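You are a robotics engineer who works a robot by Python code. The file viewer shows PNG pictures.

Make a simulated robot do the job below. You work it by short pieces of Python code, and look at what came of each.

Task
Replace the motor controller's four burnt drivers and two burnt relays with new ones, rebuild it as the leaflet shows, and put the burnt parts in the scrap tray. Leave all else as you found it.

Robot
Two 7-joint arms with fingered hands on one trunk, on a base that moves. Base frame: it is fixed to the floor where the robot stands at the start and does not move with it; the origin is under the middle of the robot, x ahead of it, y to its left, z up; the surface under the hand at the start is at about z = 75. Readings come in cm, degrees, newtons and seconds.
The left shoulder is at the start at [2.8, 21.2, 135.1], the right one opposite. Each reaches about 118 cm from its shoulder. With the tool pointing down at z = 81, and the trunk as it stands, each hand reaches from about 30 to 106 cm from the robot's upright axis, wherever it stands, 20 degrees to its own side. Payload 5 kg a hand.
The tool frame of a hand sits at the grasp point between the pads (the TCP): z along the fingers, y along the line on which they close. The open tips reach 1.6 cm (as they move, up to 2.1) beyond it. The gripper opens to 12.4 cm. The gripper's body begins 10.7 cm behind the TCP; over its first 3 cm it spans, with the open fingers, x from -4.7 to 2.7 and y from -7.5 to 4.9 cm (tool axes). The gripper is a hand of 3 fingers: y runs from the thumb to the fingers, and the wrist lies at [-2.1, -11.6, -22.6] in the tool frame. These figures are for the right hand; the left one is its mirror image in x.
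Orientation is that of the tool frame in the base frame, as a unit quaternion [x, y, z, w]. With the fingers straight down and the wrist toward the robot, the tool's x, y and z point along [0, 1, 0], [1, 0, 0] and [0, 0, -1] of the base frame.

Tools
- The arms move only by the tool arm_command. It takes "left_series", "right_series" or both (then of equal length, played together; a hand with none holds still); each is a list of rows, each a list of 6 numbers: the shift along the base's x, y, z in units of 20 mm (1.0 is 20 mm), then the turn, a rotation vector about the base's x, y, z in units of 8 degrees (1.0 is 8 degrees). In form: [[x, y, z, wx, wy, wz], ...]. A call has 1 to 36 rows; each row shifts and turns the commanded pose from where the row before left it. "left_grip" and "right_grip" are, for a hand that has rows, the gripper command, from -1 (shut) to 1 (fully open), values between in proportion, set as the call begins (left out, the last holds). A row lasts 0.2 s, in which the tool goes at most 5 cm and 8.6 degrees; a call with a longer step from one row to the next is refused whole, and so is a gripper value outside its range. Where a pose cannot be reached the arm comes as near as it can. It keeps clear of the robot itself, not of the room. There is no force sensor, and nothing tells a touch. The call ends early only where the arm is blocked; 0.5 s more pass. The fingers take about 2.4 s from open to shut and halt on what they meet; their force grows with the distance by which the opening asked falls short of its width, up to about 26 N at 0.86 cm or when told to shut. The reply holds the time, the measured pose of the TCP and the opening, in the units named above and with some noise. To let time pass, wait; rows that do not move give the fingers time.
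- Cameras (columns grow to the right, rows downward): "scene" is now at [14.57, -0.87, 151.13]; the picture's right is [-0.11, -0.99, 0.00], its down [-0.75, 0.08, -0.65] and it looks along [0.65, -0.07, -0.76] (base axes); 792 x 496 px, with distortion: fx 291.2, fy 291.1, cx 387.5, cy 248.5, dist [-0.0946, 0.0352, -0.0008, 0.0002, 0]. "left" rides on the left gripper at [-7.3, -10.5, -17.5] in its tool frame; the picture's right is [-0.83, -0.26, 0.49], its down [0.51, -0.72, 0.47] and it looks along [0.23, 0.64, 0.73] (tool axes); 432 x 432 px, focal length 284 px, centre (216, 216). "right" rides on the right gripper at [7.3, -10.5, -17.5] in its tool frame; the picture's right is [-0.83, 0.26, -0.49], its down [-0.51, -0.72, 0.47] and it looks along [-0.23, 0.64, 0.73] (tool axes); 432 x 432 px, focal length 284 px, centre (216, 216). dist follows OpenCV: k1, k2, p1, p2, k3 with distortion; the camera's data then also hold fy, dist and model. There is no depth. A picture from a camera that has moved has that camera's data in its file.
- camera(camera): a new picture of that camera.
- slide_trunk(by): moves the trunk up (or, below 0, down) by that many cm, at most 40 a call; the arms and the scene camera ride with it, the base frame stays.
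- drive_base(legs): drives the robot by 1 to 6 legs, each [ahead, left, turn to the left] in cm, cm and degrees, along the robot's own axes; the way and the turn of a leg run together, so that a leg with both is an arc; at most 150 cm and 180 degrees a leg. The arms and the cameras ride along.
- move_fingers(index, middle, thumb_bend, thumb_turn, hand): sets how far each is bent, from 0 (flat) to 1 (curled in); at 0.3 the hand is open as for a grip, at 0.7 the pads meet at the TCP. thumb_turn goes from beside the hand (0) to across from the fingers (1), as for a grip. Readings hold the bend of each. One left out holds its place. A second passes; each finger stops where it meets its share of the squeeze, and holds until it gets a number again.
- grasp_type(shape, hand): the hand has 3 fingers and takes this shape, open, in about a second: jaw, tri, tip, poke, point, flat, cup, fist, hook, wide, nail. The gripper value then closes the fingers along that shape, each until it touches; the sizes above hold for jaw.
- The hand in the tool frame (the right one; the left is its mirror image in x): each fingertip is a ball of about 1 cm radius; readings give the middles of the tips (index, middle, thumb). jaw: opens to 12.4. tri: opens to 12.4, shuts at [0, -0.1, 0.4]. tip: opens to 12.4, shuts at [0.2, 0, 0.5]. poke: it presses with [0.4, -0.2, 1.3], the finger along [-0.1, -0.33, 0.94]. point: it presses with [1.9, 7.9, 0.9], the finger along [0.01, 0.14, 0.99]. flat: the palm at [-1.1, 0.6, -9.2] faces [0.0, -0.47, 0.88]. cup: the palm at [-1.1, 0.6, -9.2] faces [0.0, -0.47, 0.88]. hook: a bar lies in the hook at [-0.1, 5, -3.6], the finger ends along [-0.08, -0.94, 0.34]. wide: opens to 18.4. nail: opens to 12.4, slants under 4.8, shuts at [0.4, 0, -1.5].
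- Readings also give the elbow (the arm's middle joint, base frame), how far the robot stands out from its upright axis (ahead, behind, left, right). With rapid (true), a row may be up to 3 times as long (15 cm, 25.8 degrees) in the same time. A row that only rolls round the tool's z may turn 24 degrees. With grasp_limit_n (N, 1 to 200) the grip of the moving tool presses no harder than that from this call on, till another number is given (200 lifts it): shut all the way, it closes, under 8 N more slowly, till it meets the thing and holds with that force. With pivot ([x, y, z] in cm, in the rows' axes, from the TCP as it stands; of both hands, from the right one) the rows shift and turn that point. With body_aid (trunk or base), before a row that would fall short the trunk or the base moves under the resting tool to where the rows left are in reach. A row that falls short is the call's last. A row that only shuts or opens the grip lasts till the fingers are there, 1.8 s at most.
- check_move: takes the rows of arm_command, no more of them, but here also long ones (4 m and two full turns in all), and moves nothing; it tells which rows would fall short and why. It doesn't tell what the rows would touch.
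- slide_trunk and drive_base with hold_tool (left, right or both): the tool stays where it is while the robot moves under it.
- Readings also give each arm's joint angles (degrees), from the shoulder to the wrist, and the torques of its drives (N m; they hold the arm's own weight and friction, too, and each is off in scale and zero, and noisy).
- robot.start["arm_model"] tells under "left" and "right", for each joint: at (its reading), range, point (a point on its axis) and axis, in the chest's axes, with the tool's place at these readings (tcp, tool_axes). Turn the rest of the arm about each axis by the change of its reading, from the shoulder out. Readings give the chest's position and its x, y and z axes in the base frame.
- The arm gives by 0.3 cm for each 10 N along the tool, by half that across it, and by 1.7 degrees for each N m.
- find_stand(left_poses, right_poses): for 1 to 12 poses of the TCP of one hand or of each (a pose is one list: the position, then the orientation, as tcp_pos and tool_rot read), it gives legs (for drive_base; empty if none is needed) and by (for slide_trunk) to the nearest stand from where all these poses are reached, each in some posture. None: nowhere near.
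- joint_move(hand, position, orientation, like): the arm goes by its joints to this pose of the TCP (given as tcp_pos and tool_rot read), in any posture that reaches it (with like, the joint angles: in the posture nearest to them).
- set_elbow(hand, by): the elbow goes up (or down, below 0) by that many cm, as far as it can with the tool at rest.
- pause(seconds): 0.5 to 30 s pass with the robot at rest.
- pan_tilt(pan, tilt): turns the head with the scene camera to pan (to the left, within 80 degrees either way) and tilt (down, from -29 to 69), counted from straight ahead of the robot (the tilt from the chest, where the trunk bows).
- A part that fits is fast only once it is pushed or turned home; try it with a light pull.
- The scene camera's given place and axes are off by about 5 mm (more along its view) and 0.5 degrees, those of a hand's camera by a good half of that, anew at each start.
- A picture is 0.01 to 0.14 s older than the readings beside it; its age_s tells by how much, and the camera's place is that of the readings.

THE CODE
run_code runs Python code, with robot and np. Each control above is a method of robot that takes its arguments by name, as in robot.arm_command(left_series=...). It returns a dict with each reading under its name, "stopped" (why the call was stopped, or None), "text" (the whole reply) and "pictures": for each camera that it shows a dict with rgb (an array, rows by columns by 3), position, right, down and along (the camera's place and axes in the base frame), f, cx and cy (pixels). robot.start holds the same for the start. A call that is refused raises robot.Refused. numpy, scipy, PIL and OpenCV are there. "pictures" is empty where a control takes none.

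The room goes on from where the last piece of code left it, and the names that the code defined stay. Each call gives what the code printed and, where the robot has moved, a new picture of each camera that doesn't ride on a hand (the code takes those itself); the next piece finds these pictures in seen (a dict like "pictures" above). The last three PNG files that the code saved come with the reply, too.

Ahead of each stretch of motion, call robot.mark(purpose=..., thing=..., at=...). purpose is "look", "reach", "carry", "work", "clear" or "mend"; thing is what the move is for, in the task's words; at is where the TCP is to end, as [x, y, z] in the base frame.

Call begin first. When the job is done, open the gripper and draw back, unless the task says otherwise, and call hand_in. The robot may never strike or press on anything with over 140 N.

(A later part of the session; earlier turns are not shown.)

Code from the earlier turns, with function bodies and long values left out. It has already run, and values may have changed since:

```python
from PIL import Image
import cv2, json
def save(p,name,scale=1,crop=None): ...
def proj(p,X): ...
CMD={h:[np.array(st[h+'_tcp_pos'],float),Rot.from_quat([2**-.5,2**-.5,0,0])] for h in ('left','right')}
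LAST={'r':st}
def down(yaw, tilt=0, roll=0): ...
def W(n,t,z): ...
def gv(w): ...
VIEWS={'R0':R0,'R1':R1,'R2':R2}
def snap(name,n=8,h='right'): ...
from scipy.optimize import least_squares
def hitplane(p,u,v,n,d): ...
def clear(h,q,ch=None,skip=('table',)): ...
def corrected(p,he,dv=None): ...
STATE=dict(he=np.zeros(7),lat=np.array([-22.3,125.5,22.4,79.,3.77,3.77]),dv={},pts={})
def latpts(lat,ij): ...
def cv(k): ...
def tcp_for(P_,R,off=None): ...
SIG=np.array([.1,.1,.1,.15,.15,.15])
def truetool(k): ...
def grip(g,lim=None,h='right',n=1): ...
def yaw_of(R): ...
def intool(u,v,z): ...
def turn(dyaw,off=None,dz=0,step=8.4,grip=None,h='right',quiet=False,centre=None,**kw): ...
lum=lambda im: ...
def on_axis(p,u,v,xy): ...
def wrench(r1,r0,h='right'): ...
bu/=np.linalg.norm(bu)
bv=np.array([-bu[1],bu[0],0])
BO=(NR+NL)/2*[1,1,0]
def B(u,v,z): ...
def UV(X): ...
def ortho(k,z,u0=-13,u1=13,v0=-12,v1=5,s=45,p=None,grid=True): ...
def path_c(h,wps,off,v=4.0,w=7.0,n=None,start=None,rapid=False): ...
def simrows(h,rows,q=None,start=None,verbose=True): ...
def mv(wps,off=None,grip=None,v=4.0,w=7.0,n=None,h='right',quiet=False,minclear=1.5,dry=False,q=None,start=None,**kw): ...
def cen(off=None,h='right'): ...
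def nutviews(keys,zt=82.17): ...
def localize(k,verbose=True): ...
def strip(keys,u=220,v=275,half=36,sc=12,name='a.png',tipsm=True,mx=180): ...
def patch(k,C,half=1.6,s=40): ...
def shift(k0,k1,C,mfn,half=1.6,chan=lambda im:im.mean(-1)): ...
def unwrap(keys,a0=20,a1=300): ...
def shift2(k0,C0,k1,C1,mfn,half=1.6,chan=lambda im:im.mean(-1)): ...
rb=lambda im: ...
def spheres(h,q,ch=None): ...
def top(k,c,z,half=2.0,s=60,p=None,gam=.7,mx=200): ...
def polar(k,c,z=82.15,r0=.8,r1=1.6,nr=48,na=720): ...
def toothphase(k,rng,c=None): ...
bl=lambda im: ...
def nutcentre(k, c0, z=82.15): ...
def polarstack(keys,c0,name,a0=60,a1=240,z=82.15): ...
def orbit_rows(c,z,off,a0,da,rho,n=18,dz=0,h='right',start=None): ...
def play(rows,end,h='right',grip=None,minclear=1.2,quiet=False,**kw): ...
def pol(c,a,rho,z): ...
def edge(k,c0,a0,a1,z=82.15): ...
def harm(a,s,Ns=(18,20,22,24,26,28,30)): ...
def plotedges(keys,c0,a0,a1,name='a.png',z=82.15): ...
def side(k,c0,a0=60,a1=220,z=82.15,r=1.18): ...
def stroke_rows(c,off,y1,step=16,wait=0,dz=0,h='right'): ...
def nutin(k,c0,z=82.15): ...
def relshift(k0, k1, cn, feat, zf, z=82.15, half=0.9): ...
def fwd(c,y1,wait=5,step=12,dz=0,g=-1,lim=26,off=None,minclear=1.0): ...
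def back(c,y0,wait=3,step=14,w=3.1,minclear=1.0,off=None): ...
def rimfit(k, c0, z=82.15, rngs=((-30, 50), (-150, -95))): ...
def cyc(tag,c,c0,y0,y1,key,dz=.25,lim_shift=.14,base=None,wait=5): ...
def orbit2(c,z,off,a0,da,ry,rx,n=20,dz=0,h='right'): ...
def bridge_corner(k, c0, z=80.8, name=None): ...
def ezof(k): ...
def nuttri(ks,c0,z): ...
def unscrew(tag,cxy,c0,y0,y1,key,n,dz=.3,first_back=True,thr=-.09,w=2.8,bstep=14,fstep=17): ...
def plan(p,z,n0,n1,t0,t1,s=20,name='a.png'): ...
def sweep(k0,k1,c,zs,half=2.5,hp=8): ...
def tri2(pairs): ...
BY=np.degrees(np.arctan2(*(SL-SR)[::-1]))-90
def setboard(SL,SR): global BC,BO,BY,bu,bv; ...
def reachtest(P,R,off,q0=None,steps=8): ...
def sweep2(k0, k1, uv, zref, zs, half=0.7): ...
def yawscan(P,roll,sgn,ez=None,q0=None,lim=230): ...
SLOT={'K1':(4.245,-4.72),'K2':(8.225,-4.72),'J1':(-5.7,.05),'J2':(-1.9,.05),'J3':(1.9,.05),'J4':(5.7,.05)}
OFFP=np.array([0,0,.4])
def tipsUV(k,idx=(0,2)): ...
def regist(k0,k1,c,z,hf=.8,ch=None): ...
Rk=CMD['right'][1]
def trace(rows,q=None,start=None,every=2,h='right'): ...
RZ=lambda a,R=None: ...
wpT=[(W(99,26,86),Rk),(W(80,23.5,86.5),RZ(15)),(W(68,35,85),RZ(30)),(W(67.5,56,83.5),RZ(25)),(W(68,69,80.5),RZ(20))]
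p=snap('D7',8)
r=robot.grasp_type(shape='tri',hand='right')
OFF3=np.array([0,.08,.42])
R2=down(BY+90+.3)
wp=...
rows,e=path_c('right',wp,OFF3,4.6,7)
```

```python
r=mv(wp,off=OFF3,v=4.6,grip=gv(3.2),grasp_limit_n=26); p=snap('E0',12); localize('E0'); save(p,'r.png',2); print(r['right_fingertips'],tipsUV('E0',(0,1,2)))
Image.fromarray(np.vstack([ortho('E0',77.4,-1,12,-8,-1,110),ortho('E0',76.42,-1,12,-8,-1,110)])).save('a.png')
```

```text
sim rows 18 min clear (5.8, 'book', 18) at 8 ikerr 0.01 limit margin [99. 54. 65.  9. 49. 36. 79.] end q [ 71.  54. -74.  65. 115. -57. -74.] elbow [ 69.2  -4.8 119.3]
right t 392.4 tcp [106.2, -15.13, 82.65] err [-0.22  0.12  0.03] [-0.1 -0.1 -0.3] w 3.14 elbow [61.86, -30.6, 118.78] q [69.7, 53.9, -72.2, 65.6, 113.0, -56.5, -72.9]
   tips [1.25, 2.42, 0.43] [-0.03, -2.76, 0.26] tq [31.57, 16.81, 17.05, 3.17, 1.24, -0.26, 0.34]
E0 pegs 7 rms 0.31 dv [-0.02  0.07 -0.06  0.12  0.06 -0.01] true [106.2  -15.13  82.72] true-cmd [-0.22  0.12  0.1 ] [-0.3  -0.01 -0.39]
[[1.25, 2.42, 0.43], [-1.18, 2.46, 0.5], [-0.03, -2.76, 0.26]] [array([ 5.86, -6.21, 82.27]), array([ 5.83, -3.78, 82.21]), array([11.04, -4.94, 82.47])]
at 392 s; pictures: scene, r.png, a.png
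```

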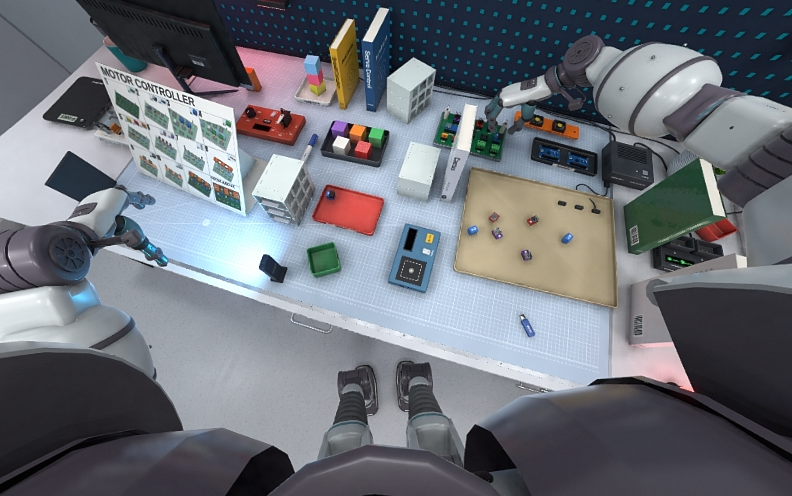

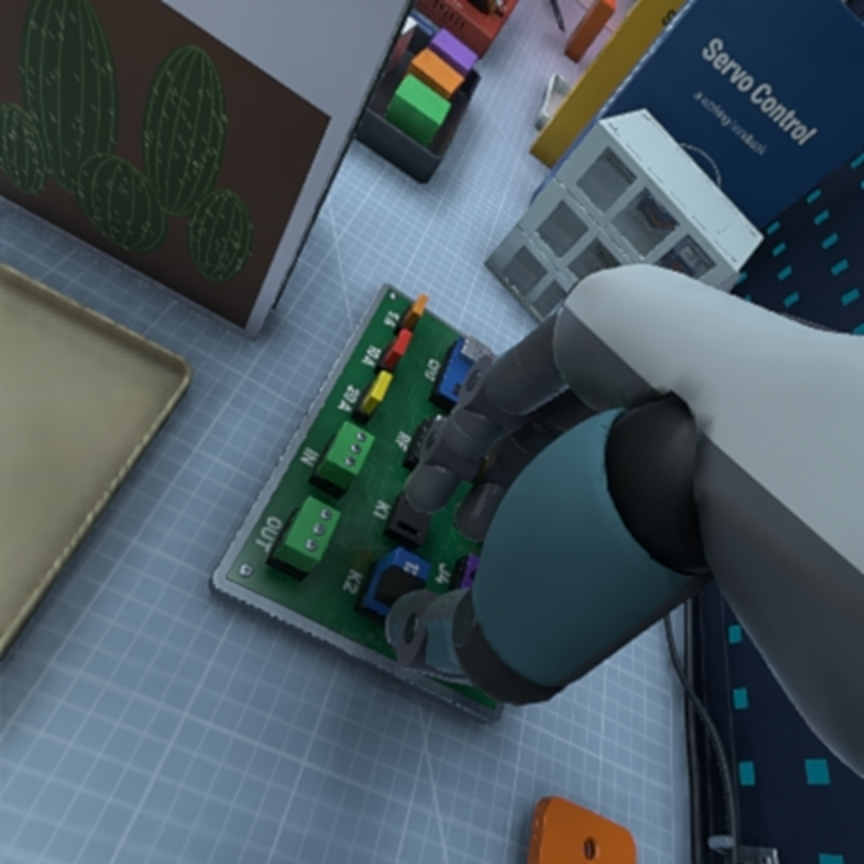

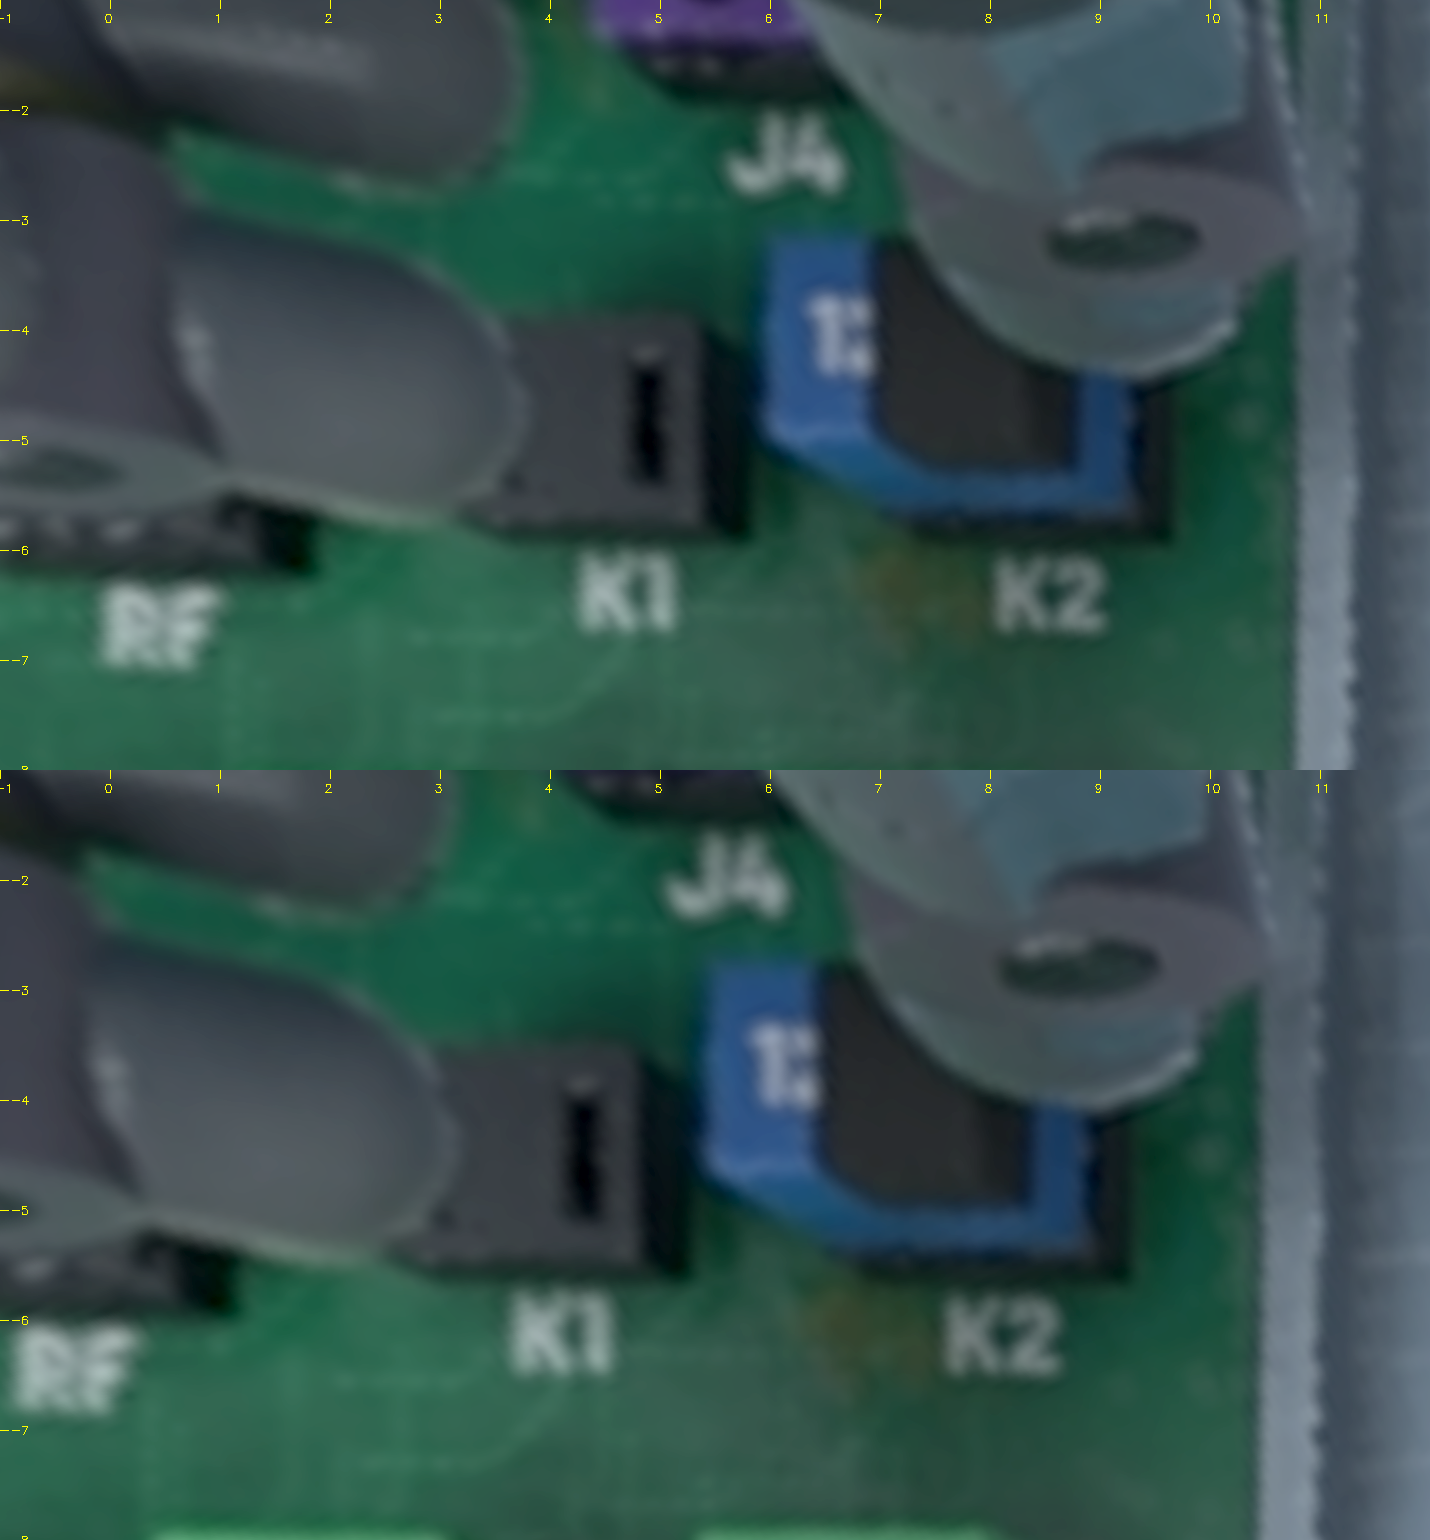

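```python
print(SIG)
def bpatch(p,u,v,z,hu,hv,s=40):
    U,V=np.meshgrid(np.arange(-hu,hu,1/s)+u,v-np.arange(-hv,hv,1/s)); X=BO+U[...,None]*bu+V[...,None]*bv+[0,0,z]
    uv=proj(p,X.reshape(-1,3)).reshape(U.shape+(2,)).astype(np.float32)
    ok=(uv.min()>2)&(uv.max()<429)
    return cv2.remap(p['rgbf'].astype(np.float32),uv[...,0],uv[...,1],cv2.INTER_CUBIC),ok
LAB={'J1':(-5.68,-2.08,.55,.42),'J2':(-1.9,-2.08,.65,.42),'J3':(1.9,-2.08,.65,.42),'J4':(5.7,-2.08,.65,.42),'CPU':(-6.12,-6.45,.95,.45),'RF':(-.17,-6.45,.7,.45),'K1':(4.26,-6.04,.65,.42),'K2':(8.23,-6.04,.7,.42),
     '5A':(-7.95,-10.0,.85,.45),'10A':(-4.35,-10.0,1.0,.45),'20A':(-.75,-10.0,1.05,.45),'IN':(3.65,-10.45,.6,.42),'OUT':(8.0,-10.45,1.0,.42)}
REF={}
for nm,(u,v,hu,hv) in LAB.items():
    im,ok=bpatch(cv('D1'),u,v,76.42,hu,hv) if nm not in('J4','K1','K2') else bpatch(cv('D0'),u,v,76.42,hu,hv); REF[nm]=im
Image.fromarray(np.clip(np.hstack([cv2.copyMakeBorder(REF[k],0,40-REF[k].shape[0],0,4,0) for k in REF])*1.3,0,255).astype(np.uint8)).resize((1600,80)).save('a.png')
def labmatch(p,rng=.6,thr=.8):
    out=[]
    for nm,(u,v,hu,hv) in LAB.items():
        im,ok=bpatch(p,u,v,76.42,hu+rng,hv+rng)
        if not ok: continue
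        g=lambda a: cv2.GaussianBlur(np.minimum(a[...,0],a[...,2]),(0,0),1.5)
        m=cv2.matchTemplate(g(im),g(REF[nm]),cv2.TM_CCOEFF_NORMED); b,a=np.unravel_index(m.argmax(),m.shape)
        if m.max()<thr or min(a,b)<1 or a>m.shape[1]-2 or b>m.shape[0]-2: continue
        f=lambda l,c,r_: .5*(l-r_)/(l-2*c+r_)
        du=(a+f(*m[b,a-1:a+2]))/40-rng; dv=-((b+f(*m[b-1:b+2,a]))/40-rng)
        out.append((nm,B(u,v,76.42),proj(p,B(u+du,v+dv,76.42)),round(float(m.max()),2),round(du,2),round(dv,2)))
    return out
for k in ('D0','D1','D2','D6','E0','B0'): print(k,[(o[0],o[3],o[4],o[5]) for o in labmatch(cv(k))])
```

```text
[0.1  0.1  0.1  0.15 0.15 0.15]
D0 [('J1', 0.99, np.float64(0.02), np.float64(-0.0)), ('J2', 0.98, np.float64(0.01), np.float64(0.01)), ('J3', 0.98, np.float64(0.01), np.float64(0.01)), ('J4', 1.0, np.float64(-0.0), np.float64(-0.0)), ('CPU', 0.99, np.float64(0.03), np.float64(-0.0)), ('RF', 0.99, np.float64(0.01), np.float64(0.0)), ('K1', 1.0, np.float64(0.0), np.float64(0.0)), ('K2', 1.0, np.float64(0.0), np.float64(0.0)), ('10A', 1.0, np.float64(0.02), np.float64(0.02)), ('20A', 0.99, np.float64(0.02), np.float64(0.02)), ('IN', 0.98, np.float64(0.01), np.float64(-0.0)), ('OUT', 0.95, np.float64(-0.01), np.float64(0.01))]
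D1 [('J1', 1.0, np.float64(-0.0), np.float64(-0.0)), ('J2', 1.0, np.float64(-0.0), np.float64(-0.0)), ('J3', 1.0, np.float64(-0.0), np.float64(-0.0)), ('J4', 0.97, np.float64(0.0), np.float64(-0.01)), ('CPU', 1.0, np.float64(0.0), np.float64(-0.0)), ('RF', 1.0, np.float64(-0.0), np.float64(-0.0)), ('5A', 1.0, np.float64(-0.0), np.float64(0.0)), ('10A', 1.0, np.float64(-0.0), np.float64(0.0)), ('20A', 1.0, np.float64(-0.0), np.float64(0.0)), ('IN', 1.0, np.float64(0.0), np.float64(-0.0)), ('OUT', 1.0, np.float64(-0.0), np.float64(-0.0))]
D2 [('J1', 1.0, np.float64(0.0), np.float64(0.01)), ('J2', 0.99, np.float64(-0.0), np.float64(-0.0)), ('J3', 0.99, np.float64(-0.01), np.float64(0.0)), ('CPU', 0.98, np.float64(-0.0), np.float64(0.01)), ('RF', 0.98, np.float64(-0.01), np.float64(-0.0)), ('5A', 0.99, np.float64(0.01), np.float64(0.02)), ('10A', 0.99, np.float64(-0.01), np.float64(0.02)), ('20A', 0.99, np.float64(-0.01), np.float64(0.02)), ('IN', 0.99, np.float64(-0.02), np.float64(-0.0)), ('OUT', 0.99, np.float64(-0.03), np.float64(0.0))]
D6 [('J1', 0.99, np.float64(0.0), np.float64(-0.01)), ('J2', 0.98, np.float64(-0.0), np.float64(-0.0)), ('J3', 0.99, np.float64(-0.0), np.float64(-0.02)), ('CPU', 0.99, np.float64(0.01), np.float64(-0.02)), ('RF', 0.99, np.float64(-0.01), np.float64(-0.01)), ('5A', 0.99, np.float64(0.01), np.float64(-0.01)), ('10A', 0.99, np.float64(0.01), np.float64(-0.01)), ('20A', 0.99, np.float64(-0.0), np.float64(-0.01)), ('IN', 0.99, np.float64(-0.01), np.float64(-0.01)), ('OUT', 0.96, np.float64(-0.01), np.float64(-0.01))]
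E0 [('J4', 0.98, np.float64(-0.08), np.float64(-0.06)), ('CPU', 0.86, np.float64(-0.08), np.float64(-0.02)), ('RF', 0.97, np.float64(-0.13), np.float64(-0.03)), ('K1', 0.98, np.float64(-0.11), np.float64(-0.07)), ('K2', 0.97, np.float64(-0.12), np.float64(-0.07)), ('5A', 0.92, np.float64(-0.11), np.float64(0.02)), ('10A', 0.94, np.float64(-0.13), np.float64(0.0)), ('20A', 0.94, np.float64(-0.13), np.float64(-0.01)), ('IN', 0.96, np.float64(-0.13), np.float64(-0.03)), ('OUT', 0.96, np.float64(-0.14), np.float64(-0.05))]
B0 [('J1', 0.97, np.float64(0.04), np.float64(-0.01)), ('J2', 0.92, np.float64(0.02), np.float64(-0.0)), ('CPU', 0.96, np.float64(0.05), np.float64(0.0)), ('RF', 0.98, np.float64(0.01), np.float64(0.02)), ('K1', 0.98, np.float64(-0.0), np.float64(0.01)), ('K2', 0.97, np.float64(-0.01), np.float64(0.01))]
at 392 s; pictures: a.png
```

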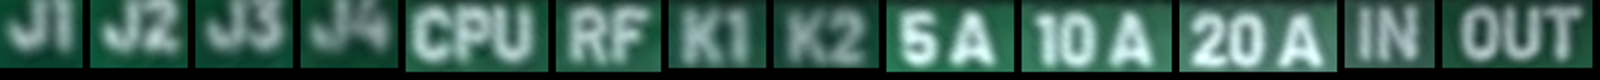

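```python
def bloc(k,verbose=True,pegw=1.0):
    localize(k,False); V=VIEWS[k]; p=cv(k); M=labmatch(p); lat=STATE['lat']; uv=V['pegs']; _,n_,t_=latpts(lat,np.zeros((1,2))); Xp=np.zeros((0,3))
    if len(uv):
        X=np.array([hitplane(p,u,v,n_,lat[1]) for u,v in uv]); ij=np.stack([(X@t_-lat[2])/lat[4],(X[:,2]-lat[3])/lat[5]],1)
        ok=(np.abs(ij-ij.round()).max(1)<.35)&(ij[:,1].round()>=1); uv=uv[ok]; Xp=latpts(lat,ij[ok].round())[0]
    XL=np.array([m[1] for m in M]); UL=np.array([m[2] for m in M])
    def res(d):
        c=corrected(V,STATE['he'],d); o=[d/SIG/1.3]
        if len(XL): o.append(((np.atleast_2d(proj(c,XL))-UL)/.15).ravel())
        if len(Xp): o.append(((np.atleast_2d(proj(c,Xp))-uv)/pegw).ravel())
        return np.concatenate(o)
    s=least_squares(res,STATE['dv'][k],loss='soft_l1',f_scale=2); STATE['dv'][k]=s.x; pt,Rt=truetool(k)
    if verbose: print(k,'labels',len(M),'rms px',(np.sqrt((s.fun[6:6+2*len(M)]**2).mean())*.15).round(2) if len(M) else None,'tcp uv',UV(pt).round(2),'true-cmd uvz',(UV(pt)-UV(V['cmd'][0])).round(2),'rot',np.degrees((Rt*V['cmd'][1].inv()).as_rotvec()).round(2))
    return cv(k)
bloc('E0'); T_=tipsUV('E0',(0,1,2)); print(T_)
pt,Rt=truetool('E0'); eb=UV(pt)-UV(CMD['right'][0])
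OFF3=np.array([0,-.1,.42])
tg=np.array([SLOT['K2'][0]-eb[0],SLOT['K2'][1]-eb[1],78.62]); print(tg)
r=mv([(B(tg[0],tg[1],81),None),(B(*tg),None)],off=OFF3,v=1.3); rF=r; snap('E1',6); bloc('E1'); print(tipsUV('E1',(0,1,2)))
```

```text
E0 labels 10 rms px 0.08 tcp uv [ 8.41 -4.92 82.77] true-cmd uvz [ 0.11 -0.2   0.15] rot [-0.37 -0.02 -0.16]
[array([ 6.  , -6.17, 82.32]), array([ 5.95, -3.74, 82.26]), array([11.17, -4.88, 82.53])]
[ 8.11655105 -4.51981575 78.62      ]
sim rows 4 min clear (8.2, 'btray', 20) at 3 ikerr 0.01 limit margin [100.  74.  75.  58.  50.  58.  95.] end q [ 68.  51. -72.  60. 114. -56. -77.] elbow [ 69.2  -3.1 117. ]
right t 393.6 tcp [106.74, -14.88, 78.95] err [ 0.02  0.18 -0.09] [-0.4 -0.2 -0.4] w 3.14 elbow [62.72, -29.43, 117.22] q [68.3, 51.3, -72.8, 61.4, 114.0, -55.1, -76.0]
   tips [1.25, 2.42, 0.43] [-0.03, -2.76, 0.26] tq [33.25, 17.61, 16.48, 3.04, 1.3, -0.25, 0.36]
E1 labels 9 rms px 0.08 tcp uv [ 8.04 -4.64 79.13] true-cmd uvz [ 0.02 -0.12  0.09] rot [-0.48 -0.11 -0.29]
[array([ 5.62, -5.88, 78.68]), array([ 5.58, -3.45, 78.62]), array([10.8 , -4.6 , 78.89])]
at 394 s; pictures: scene
```

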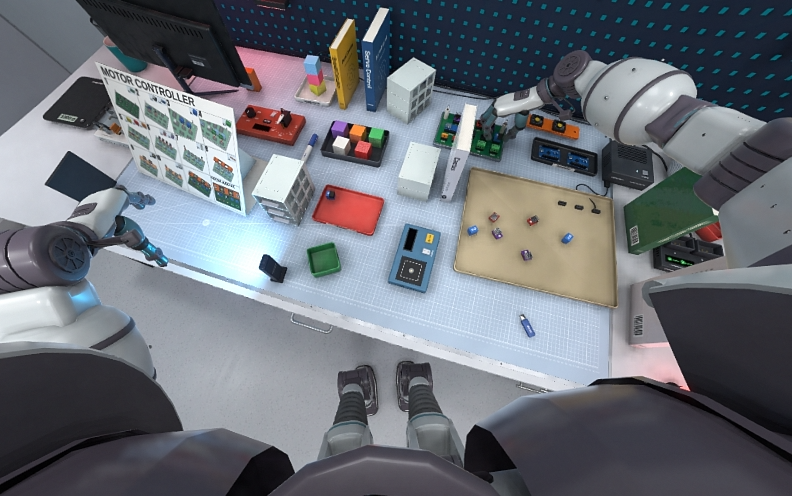

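```python
snap('E2',4); bloc('E2'); print(tipsUV('E2',(0,1,2)))
p=cv('E2'); Image.fromarray(cv2.resize((255*np.clip(p['rgbf']/200,0,1)**.7).astype(np.uint8),None,fx=2.4,fy=2.4,interpolation=cv2.INTER_CUBIC)).save('a.png')
```

```text
E2 labels 9 rms px 0.08 tcp uv [ 8.04 -4.64 79.13] true-cmd uvz [ 0.02 -0.12  0.09] rot [-0.48 -0.11 -0.29]
[array([ 5.62, -5.88, 78.68]), array([ 5.58, -3.45, 78.62]), array([10.8 , -4.6 , 78.89])]
at 394 s; pictures: a.png
```

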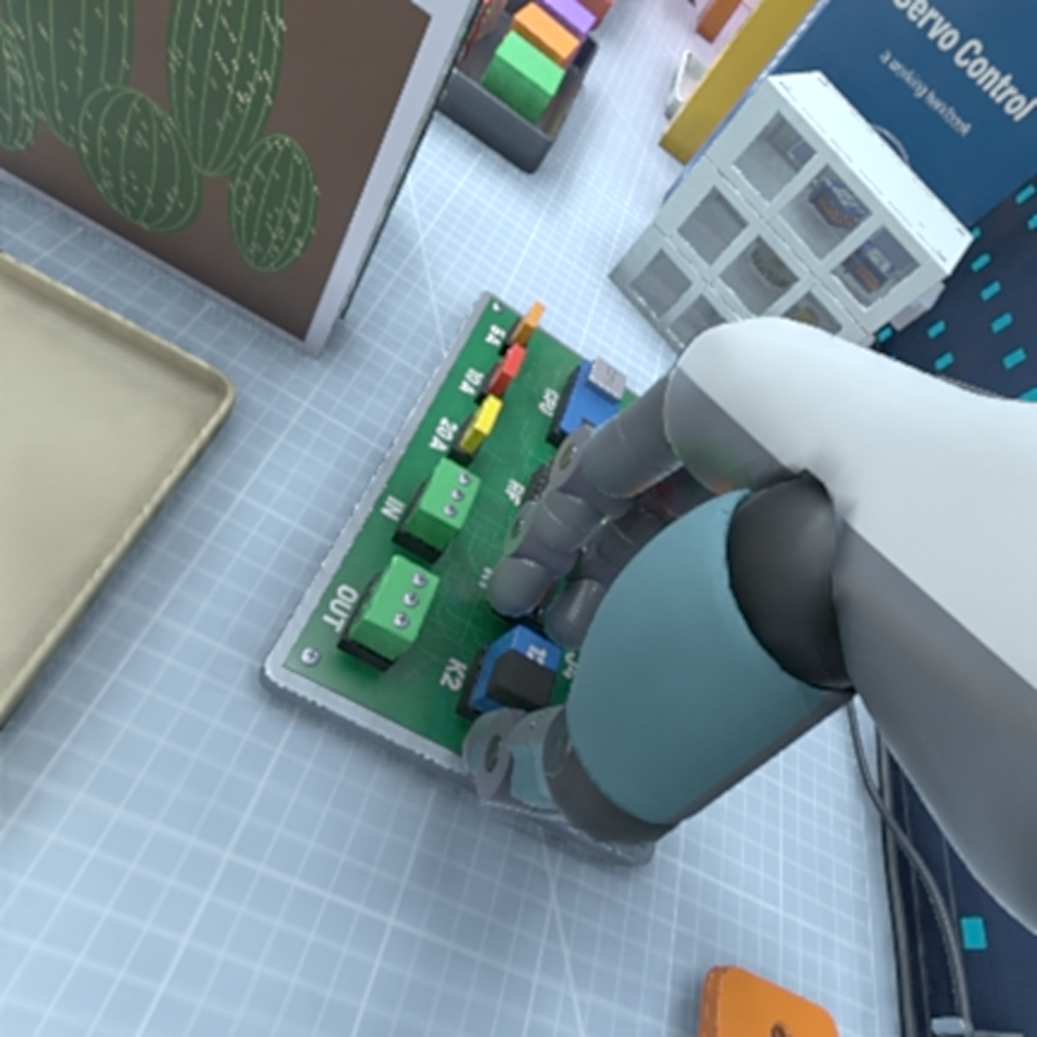

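```python
robot.mark(purpose='reach',thing='burnt relay K2',at=CMD['right'][0].round(1).tolist())
r=grip(-1,26)
snap('E3',4); bloc('E3'); print(tipsUV('E3',(0,1,2))); print(wrench(r,rF)[0])
strip(['E2','E3'],220,280,45,8)
```

```text
grip 394.9 1.54 [[1.26, 1.41, 0.48], [-1.3, 1.32, 0.27], [-0.04, -2.27, 0.3]] [106.64, -14.89, 79.07] None
E3 labels 8 rms px 0.09 tcp uv [ 7.94 -4.63 79.14] true-cmd uvz [-0.08 -0.11  0.1 ] rot [-0.51 -0.15 -0.29]
[array([ 6.53, -5.89, 78.65]), array([ 6.62, -3.33, 78.87]), array([10.21, -4.59, 78.86])]
[-3.58 -1.36  0.07 -0.17 -0.73 -0.36]
zoom origin 175 235 scale 8
zoom origin 175 235 scale 8
at 395 s; pictures: scene, a.png
```

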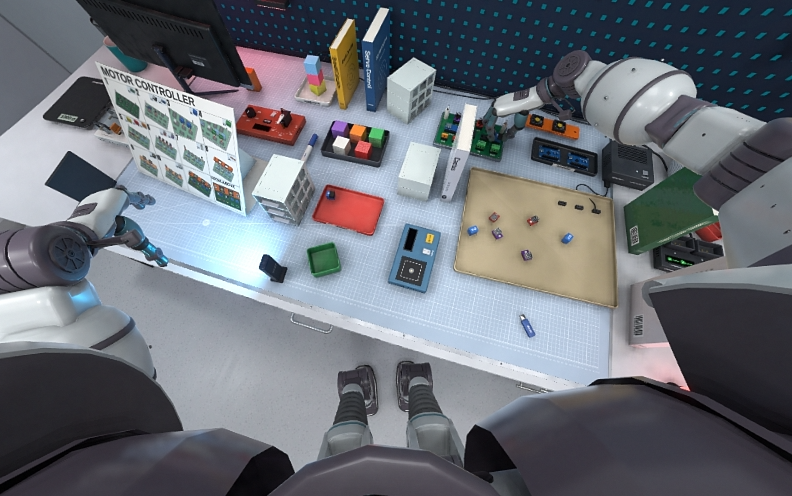

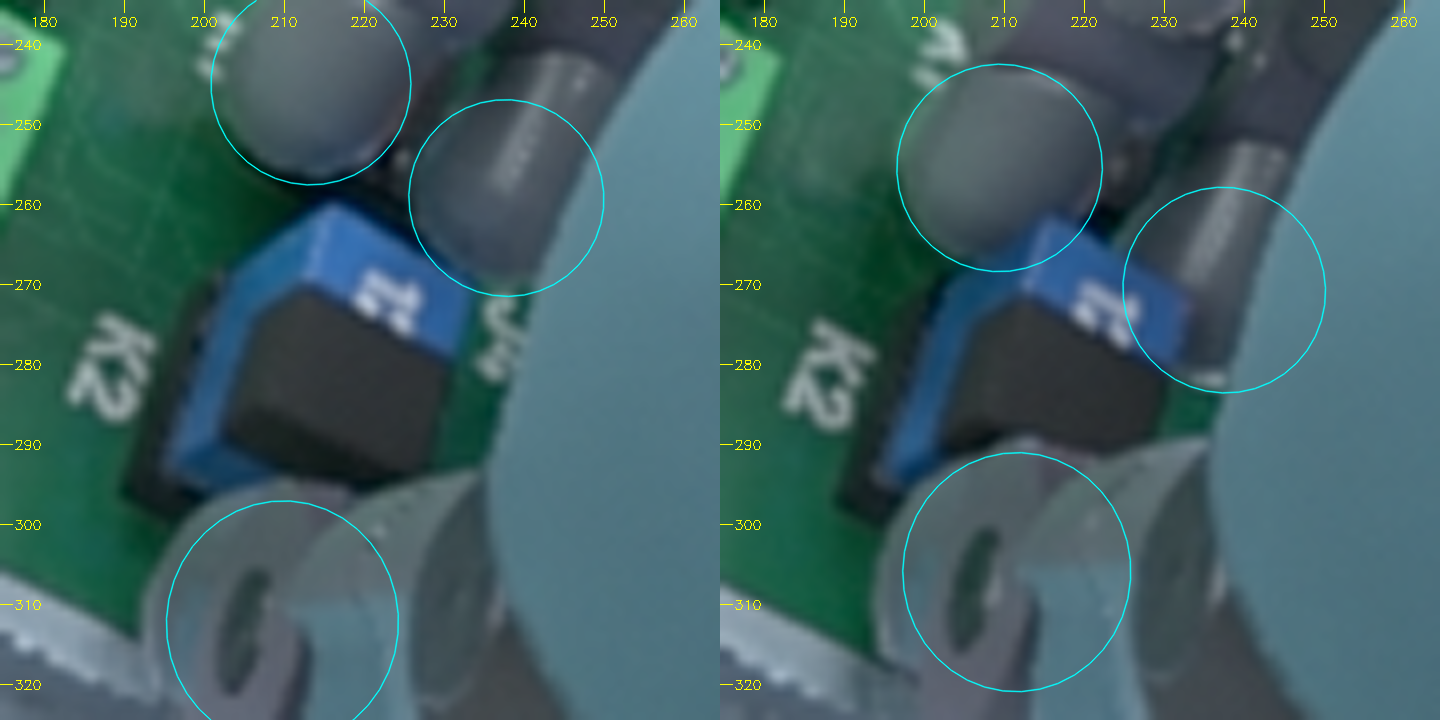

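```python
c=cen(OFF3)
robot.mark(purpose='work',thing='pull burnt relay K2 out of its socket',at=(CMD['right'][0]+[0,0,.5]).round(1).tolist())
r=mv([(c+[0,0,.5],None)],OFF3,n=3)
snap('E4',4); bloc('E4'); print(tipsUV('E4',(0,1,2))); print(wrench(r,rF)[0], r['right_fingertips'])
strip(['E3','E4'],220,280,45,8)
```

```text
sim rows 3 min clear (8.3, 'btray', 20) at 0 ikerr 0.0 limit margin [101.  74.  74.  59.  49.  59.  95.] end q [ 69.  51. -73.  61. 115. -56. -77.] elbow [ 69.2  -3.3 117.4]
right t 396.0 tcp [106.65, -15.06, 79.25] err [-0.07 -0.   -0.29] [-0.5 -0.1 -0.3] w 1.1 elbow [62.6, -29.38, 117.33] q [68.4, 51.6, -72.7, 61.9, 113.8, -55.2, -75.7]
   tips [1.36, 0.82, 0.43] [0.13, -2.06, 0.39] tq [38.94, 17.64, 21.61, 4.56, 2.55, 0.23, 0.43]
E4 labels 8 rms px 0.09 tcp uv [ 8.13 -4.6  79.23] true-cmd uvz [ 0.11 -0.08 -0.31] rot [-0.58 -0.08 -0.31]
[array([ 7.31, -5.96, 78.79]), array([ 6.72, -3.36, 78.69]), array([10.19, -4.73, 78.86])]
[ 0.48  0.62  8.08  0.38 -0.33 -0.07] [[1.36, 0.82, 0.43], [-1.24, 1.41, 0.54], [0.13, -2.06, 0.39]]
zoom origin 175 235 scale 8
zoom origin 175 235 scale 8
at 396 s; pictures: scene, a.png
```

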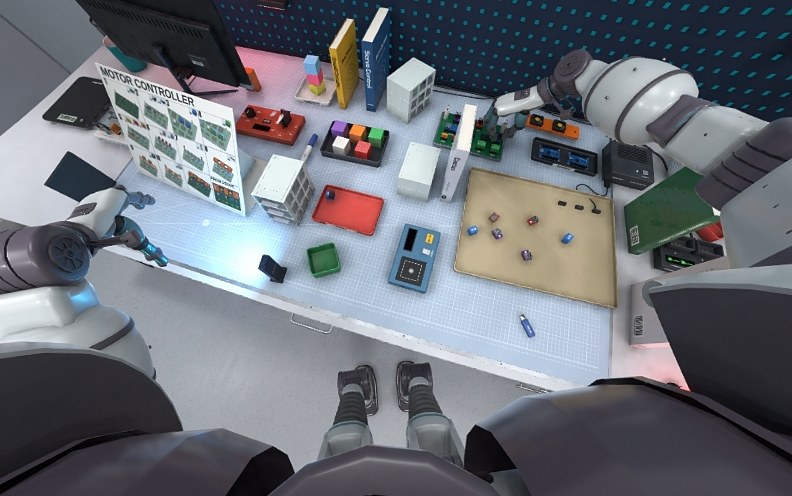

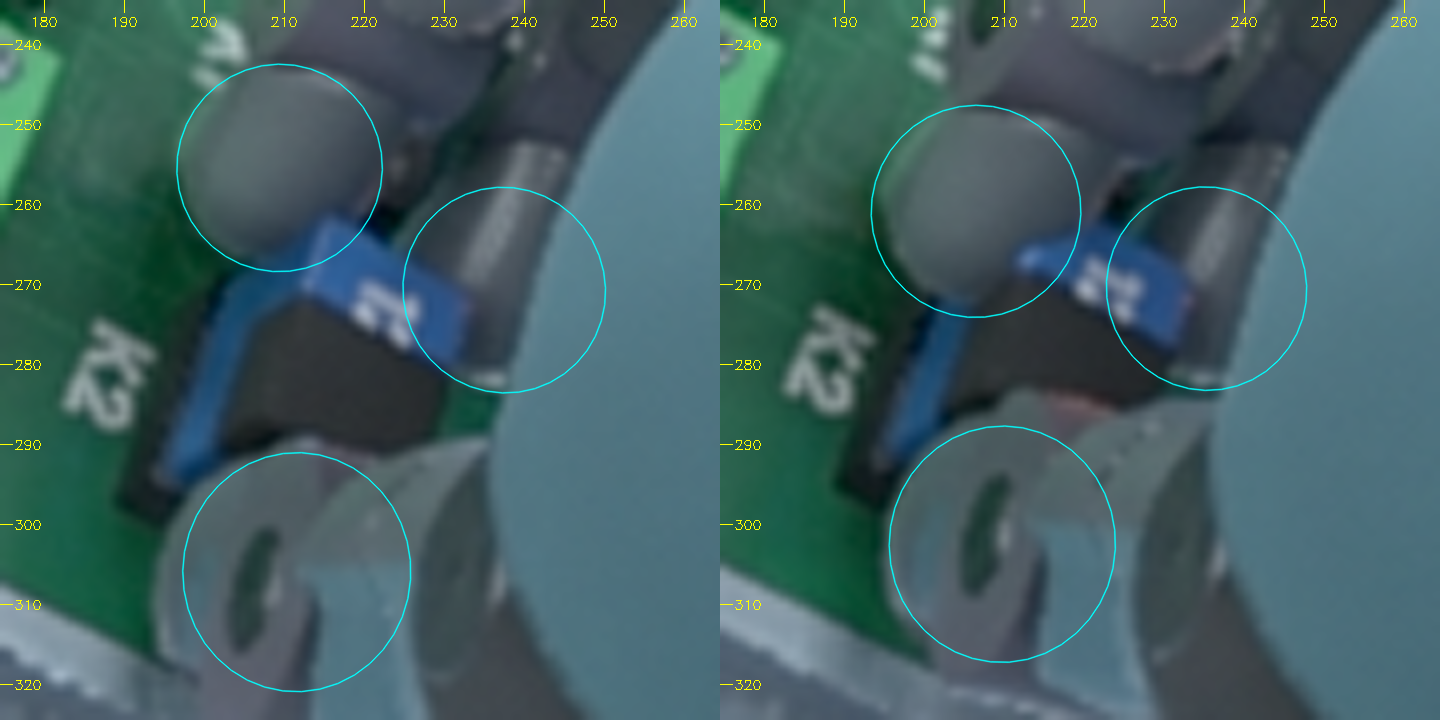

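```python
ims=[ortho(k,79.36,5.5,11,-8,-2,90) for k in ['E2','E3','E4']]
Image.fromarray(np.hstack(ims)).save('a.png')
for k in ['E2','E3','E4']:
    localize(k,True); pt,Rt=truetool(k); print(k,'peg only',UV(pt).round(2)); bloc(k)
p=cv('E4'); Image.fromarray(cv2.resize((255*np.clip(p['rgbf']/200,0,1)**.7).astype(np.uint8),None,fx=2.4,fy=2.4,interpolation=cv2.INTER_CUBIC)).save('b.png')
```

```text
E2 pegs 5 rms 0.41 dv [-0.01  0.04  0.01  0.02 -0.02  0.02] true [106.67 -14.88  79.01] true-cmd [-0.05  0.17 -0.03] [-0.35 -0.12 -0.44]
E2 peg only [ 7.88 -4.63 79.01]
E2 labels 9 rms px 0.08 tcp uv [ 8.04 -4.64 79.13] true-cmd uvz [ 0.02 -0.12  0.09] rot [-0.48 -0.11 -0.29]
E3 pegs 5 rms 0.48 dv [-0.01  0.06 -0.02 -0.01  0.03  0.02] true [106.62 -14.85  79.09] true-cmd [-0.09  0.21  0.05] [-0.4  -0.12 -0.43]
E3 peg only [ 7.86 -4.69 79.09]
E3 labels 8 rms px 0.09 tcp uv [ 7.94 -4.63 79.14] true-cmd uvz [-0.08 -0.11  0.1 ] rot [-0.51 -0.15 -0.29]
E4 pegs 5 rms 0.39 dv [-0.03  0.05 -0.08 -0.08  0.16  0.04] true [106.68 -14.96  79.14] true-cmd [-0.04  0.1  -0.4 ] [-0.48 -0.08 -0.46]
E4 peg only [ 7.94 -4.59 79.14]
E4 labels 8 rms px 0.09 tcp uv [ 8.13 -4.6  79.23] true-cmd uvz [ 0.11 -0.08 -0.31] rot [-0.58 -0.08 -0.31]
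at 396 s; pictures: a.png, b.png
```

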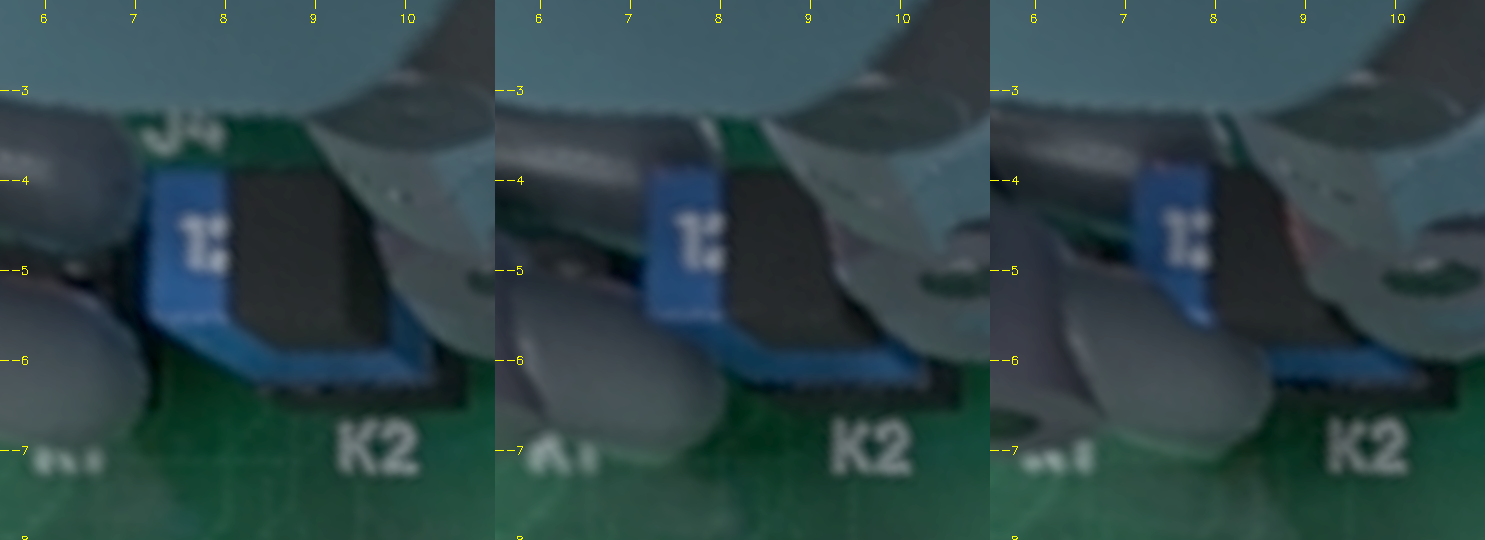

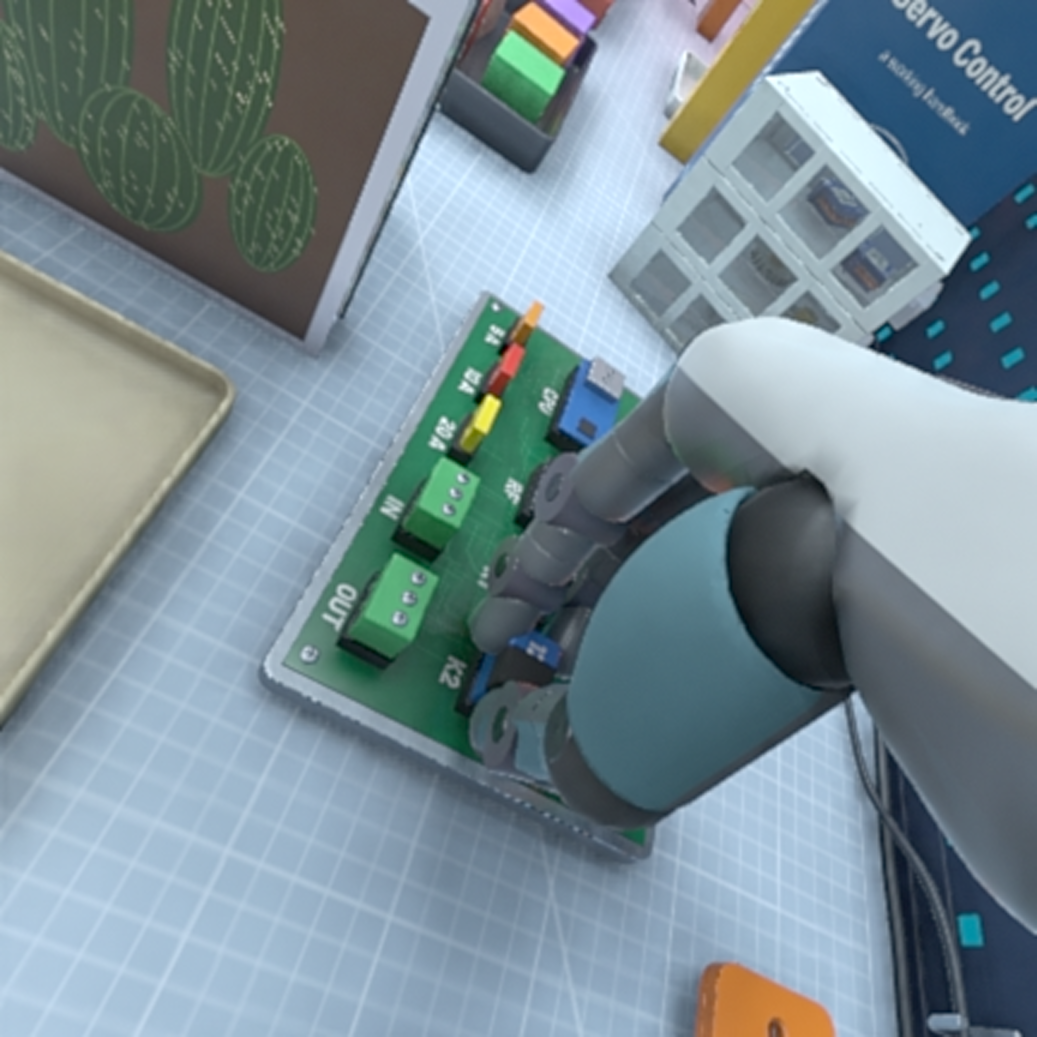

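```python
c=cen(OFF3); R2=CMD['right'][1]
robot.mark(purpose='work',thing='wiggle burnt relay K2 out of its socket',at=(CMD['right'][0]+[0,0,.15]).round(1).tolist())
r=mv([(c+[0,0,.08],RZ(-4)*R2),(c+[0,0,.15],R2)],OFF3,n=4)
snap('E5',4); localize('E5'); bloc('E5'); print(tipsUV('E5',(0,1,2))); print(wrench(r,rF)[0], r['right_fingertips'])
strip(['E4','E5'],220,280,45,8)
```

```text
sim rows 44 min clear (-4.2, 'btray', 0) at 18 ikerr 26.56 limit margin [  84.   25.   71.   11.   38.  -31. -108.] end q [ 46.  24.   4.  61.  55. -91. 280.] elbow [ 62.5  10.4 100.4]
sim rows 44 min clear (-4.2, 'btray', 0) at 18 ikerr 26.56 limit margin [  84.   25.   71.   11.   38.  -31. -108.] end q [ 46.  24.   4.  61.  55. -91. 280.] elbow [ 62.5  10.4 100.4]
Traceback (most recent call last):
  File "code170", line 3, in <module>
    r=mv([(c+[0,0,.08],RZ(-4)*R2),(c+[0,0,.15],R2)],OFF3,n=4)
  File "code40", line 36, in mv
    if c_<minclear or m_<2 or e_>.3: simrows(h,rows); raise RuntimeError('path not safe')
                                                      ^^^^^^^^^^^^^^^^^^^^^^^^^^^^^^^^^^^
RuntimeError: path not safe
at 396 s; pictures: none, as the robot has not moved
```

```python
print(RZ(-4).as_rotvec(degrees=True))
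```

```text
[ 41.27575482 175.20363028   0.        ]
at 396 s; pictures: none, as the robot has not moved
```

```python
c=cen(OFF3); R2=CMD['right'][1]
robot.mark(purpose='work',thing='wiggle burnt relay K2 out of its socket',at=(CMD['right'][0]+[0,0,.15]).round(1).tolist())
r=mv([(c+[0,0,.08],RZ(-4,R2)),(c+[0,0,.15],R2)],OFF3,n=4)
snap('E5',4); localize('E5'); bloc('E5'); print(tipsUV('E5',(0,1,2))); print(wrench(r,rF)[0], r['right_fingertips'])
strip(['E4','E5'],220,280,45,8)
```

```text
sim rows 4 min clear (8.5, 'btray', 20) at 0 ikerr 0.0 limit margin [101.  74.  74.  59.  50.  59.  96.] end q [ 69.  51. -72.  61. 114. -56. -76.] elbow [ 69.2  -3.4 117.5]
right t 397.2 tcp [106.63, -14.92, 79.31] err [-0.09  0.14 -0.38] [-0.   0.4 -0.6] w 1.06 elbow [62.6, -29.54, 117.32] q [68.2, 51.4, -72.2, 61.6, 113.7, -55.7, -75.4]
   tips [1.36, 0.82, 0.43] [-0.03, -2.01, 0.35] tq [40.15, 15.7, 22.27, 4.75, 2.78, 0.14, 0.49]
E5 pegs 5 rms 0.48 dv [-0.01  0.04 -0.05 -0.07  0.09  0.  ] true [106.57 -15.02  79.32] true-cmd [-0.14  0.04 -0.37] [-0.19  0.23 -0.68]
E5 labels 8 rms px 0.09 tcp uv [ 8.12 -4.6  79.4 ] true-cmd uvz [ 0.1  -0.08 -0.29] rot [-0.29  0.23 -0.54]
[array([ 7.3 , -5.96, 78.97]), array([ 6.72, -3.36, 78.85]), array([10.13, -4.58, 79.06])]
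[5.86 0.92 7.42 0.63 0.92 0.57] [[1.36, 0.82, 0.43], [-1.24, 1.41, 0.54], [-0.03, -2.01, 0.35]]
zoom origin 175 235 scale 8
zoom origin 175 235 scale 8
at 397 s; pictures: scene, a.png
```

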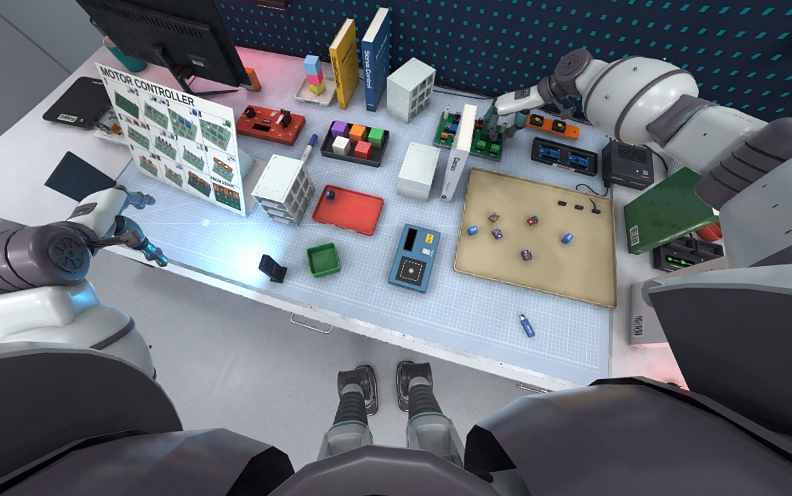

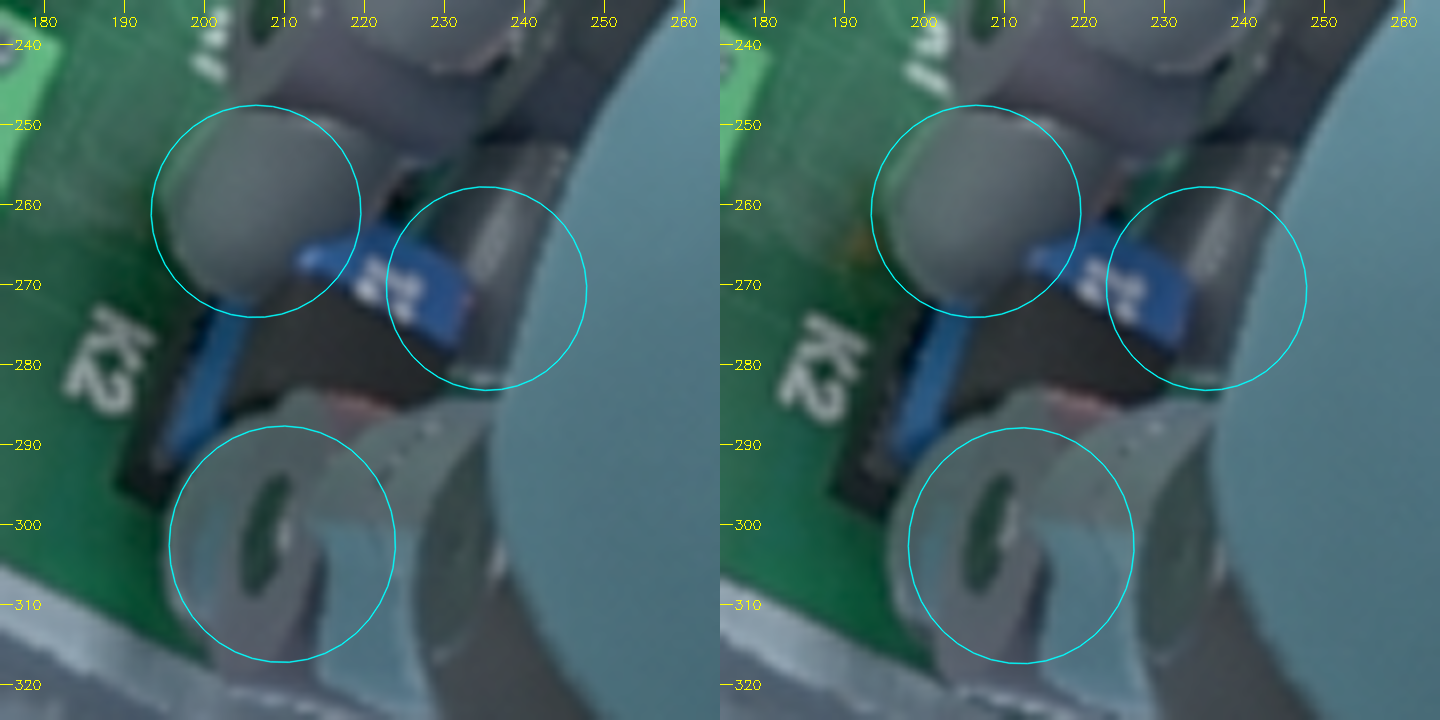

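```python
c=cen(OFF3)
robot.mark(purpose='work',thing='pull burnt relay K2 out of its socket',at=(CMD['right'][0]+[0,0,.6]).round(1).tolist())
r=mv([(c+[0,0,.6],R2)],OFF3,n=4)
snap('E6',4); localize('E6'); bloc('E6'); print(tipsUV('E6',(0,1,2))); print(wrench(r,rF)[0], r['right_fingertips'])
strip(['E5','E6'],220,280,45,8)
```

```text
sim rows 4 min clear (8.6, 'btray', 20) at 0 ikerr 0.01 limit margin [101.  74.  75.  59.  50.  58.  96.] end q [ 69.  52. -72.  62. 114. -57. -76.] elbow [ 69.2  -3.6 117.7]
right t 398.4 tcp [106.69, -14.95, 80.24] err [-0.03  0.11 -0.05] [-0.1  0.2 -0.6] w 1.08 elbow [62.39, -29.72, 117.86] q [68.6, 51.9, -72.1, 62.4, 113.5, -56.0, -74.7]
   tips [1.25, 0.93, 0.52] [-0.03, -2.01, 0.35] tq [32.45, 17.76, 16.45, 2.86, 1.43, -0.43, 0.39]
E6 pegs 6 rms 0.4 dv [-0.05  0.07 -0.04  0.05  0.08  0.09] true [106.69 -14.86  80.19] true-cmd [-0.03  0.2  -0.1 ] [-0.17  0.27 -0.68]
E6 labels 9 rms px 0.07 tcp uv [ 8.07 -4.63 80.29] true-cmd uvz [ 0.05 -0.11  0.  ] rot [-0.3   0.26 -0.48]
[array([ 7.14, -5.88, 79.77]), array([ 6.63, -3.33, 79.75]), array([10.08, -4.61, 79.96])]
[-0.17 -0.57 -0.6   0.36  0.08  0.1 ] [[1.25, 0.93, 0.52], [-1.3, 1.45, 0.53], [-0.03, -2.01, 0.35]]
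zoom origin 175 235 scale 8
zoom origin 175 235 scale 8
at 398 s; pictures: scene, a.png
```

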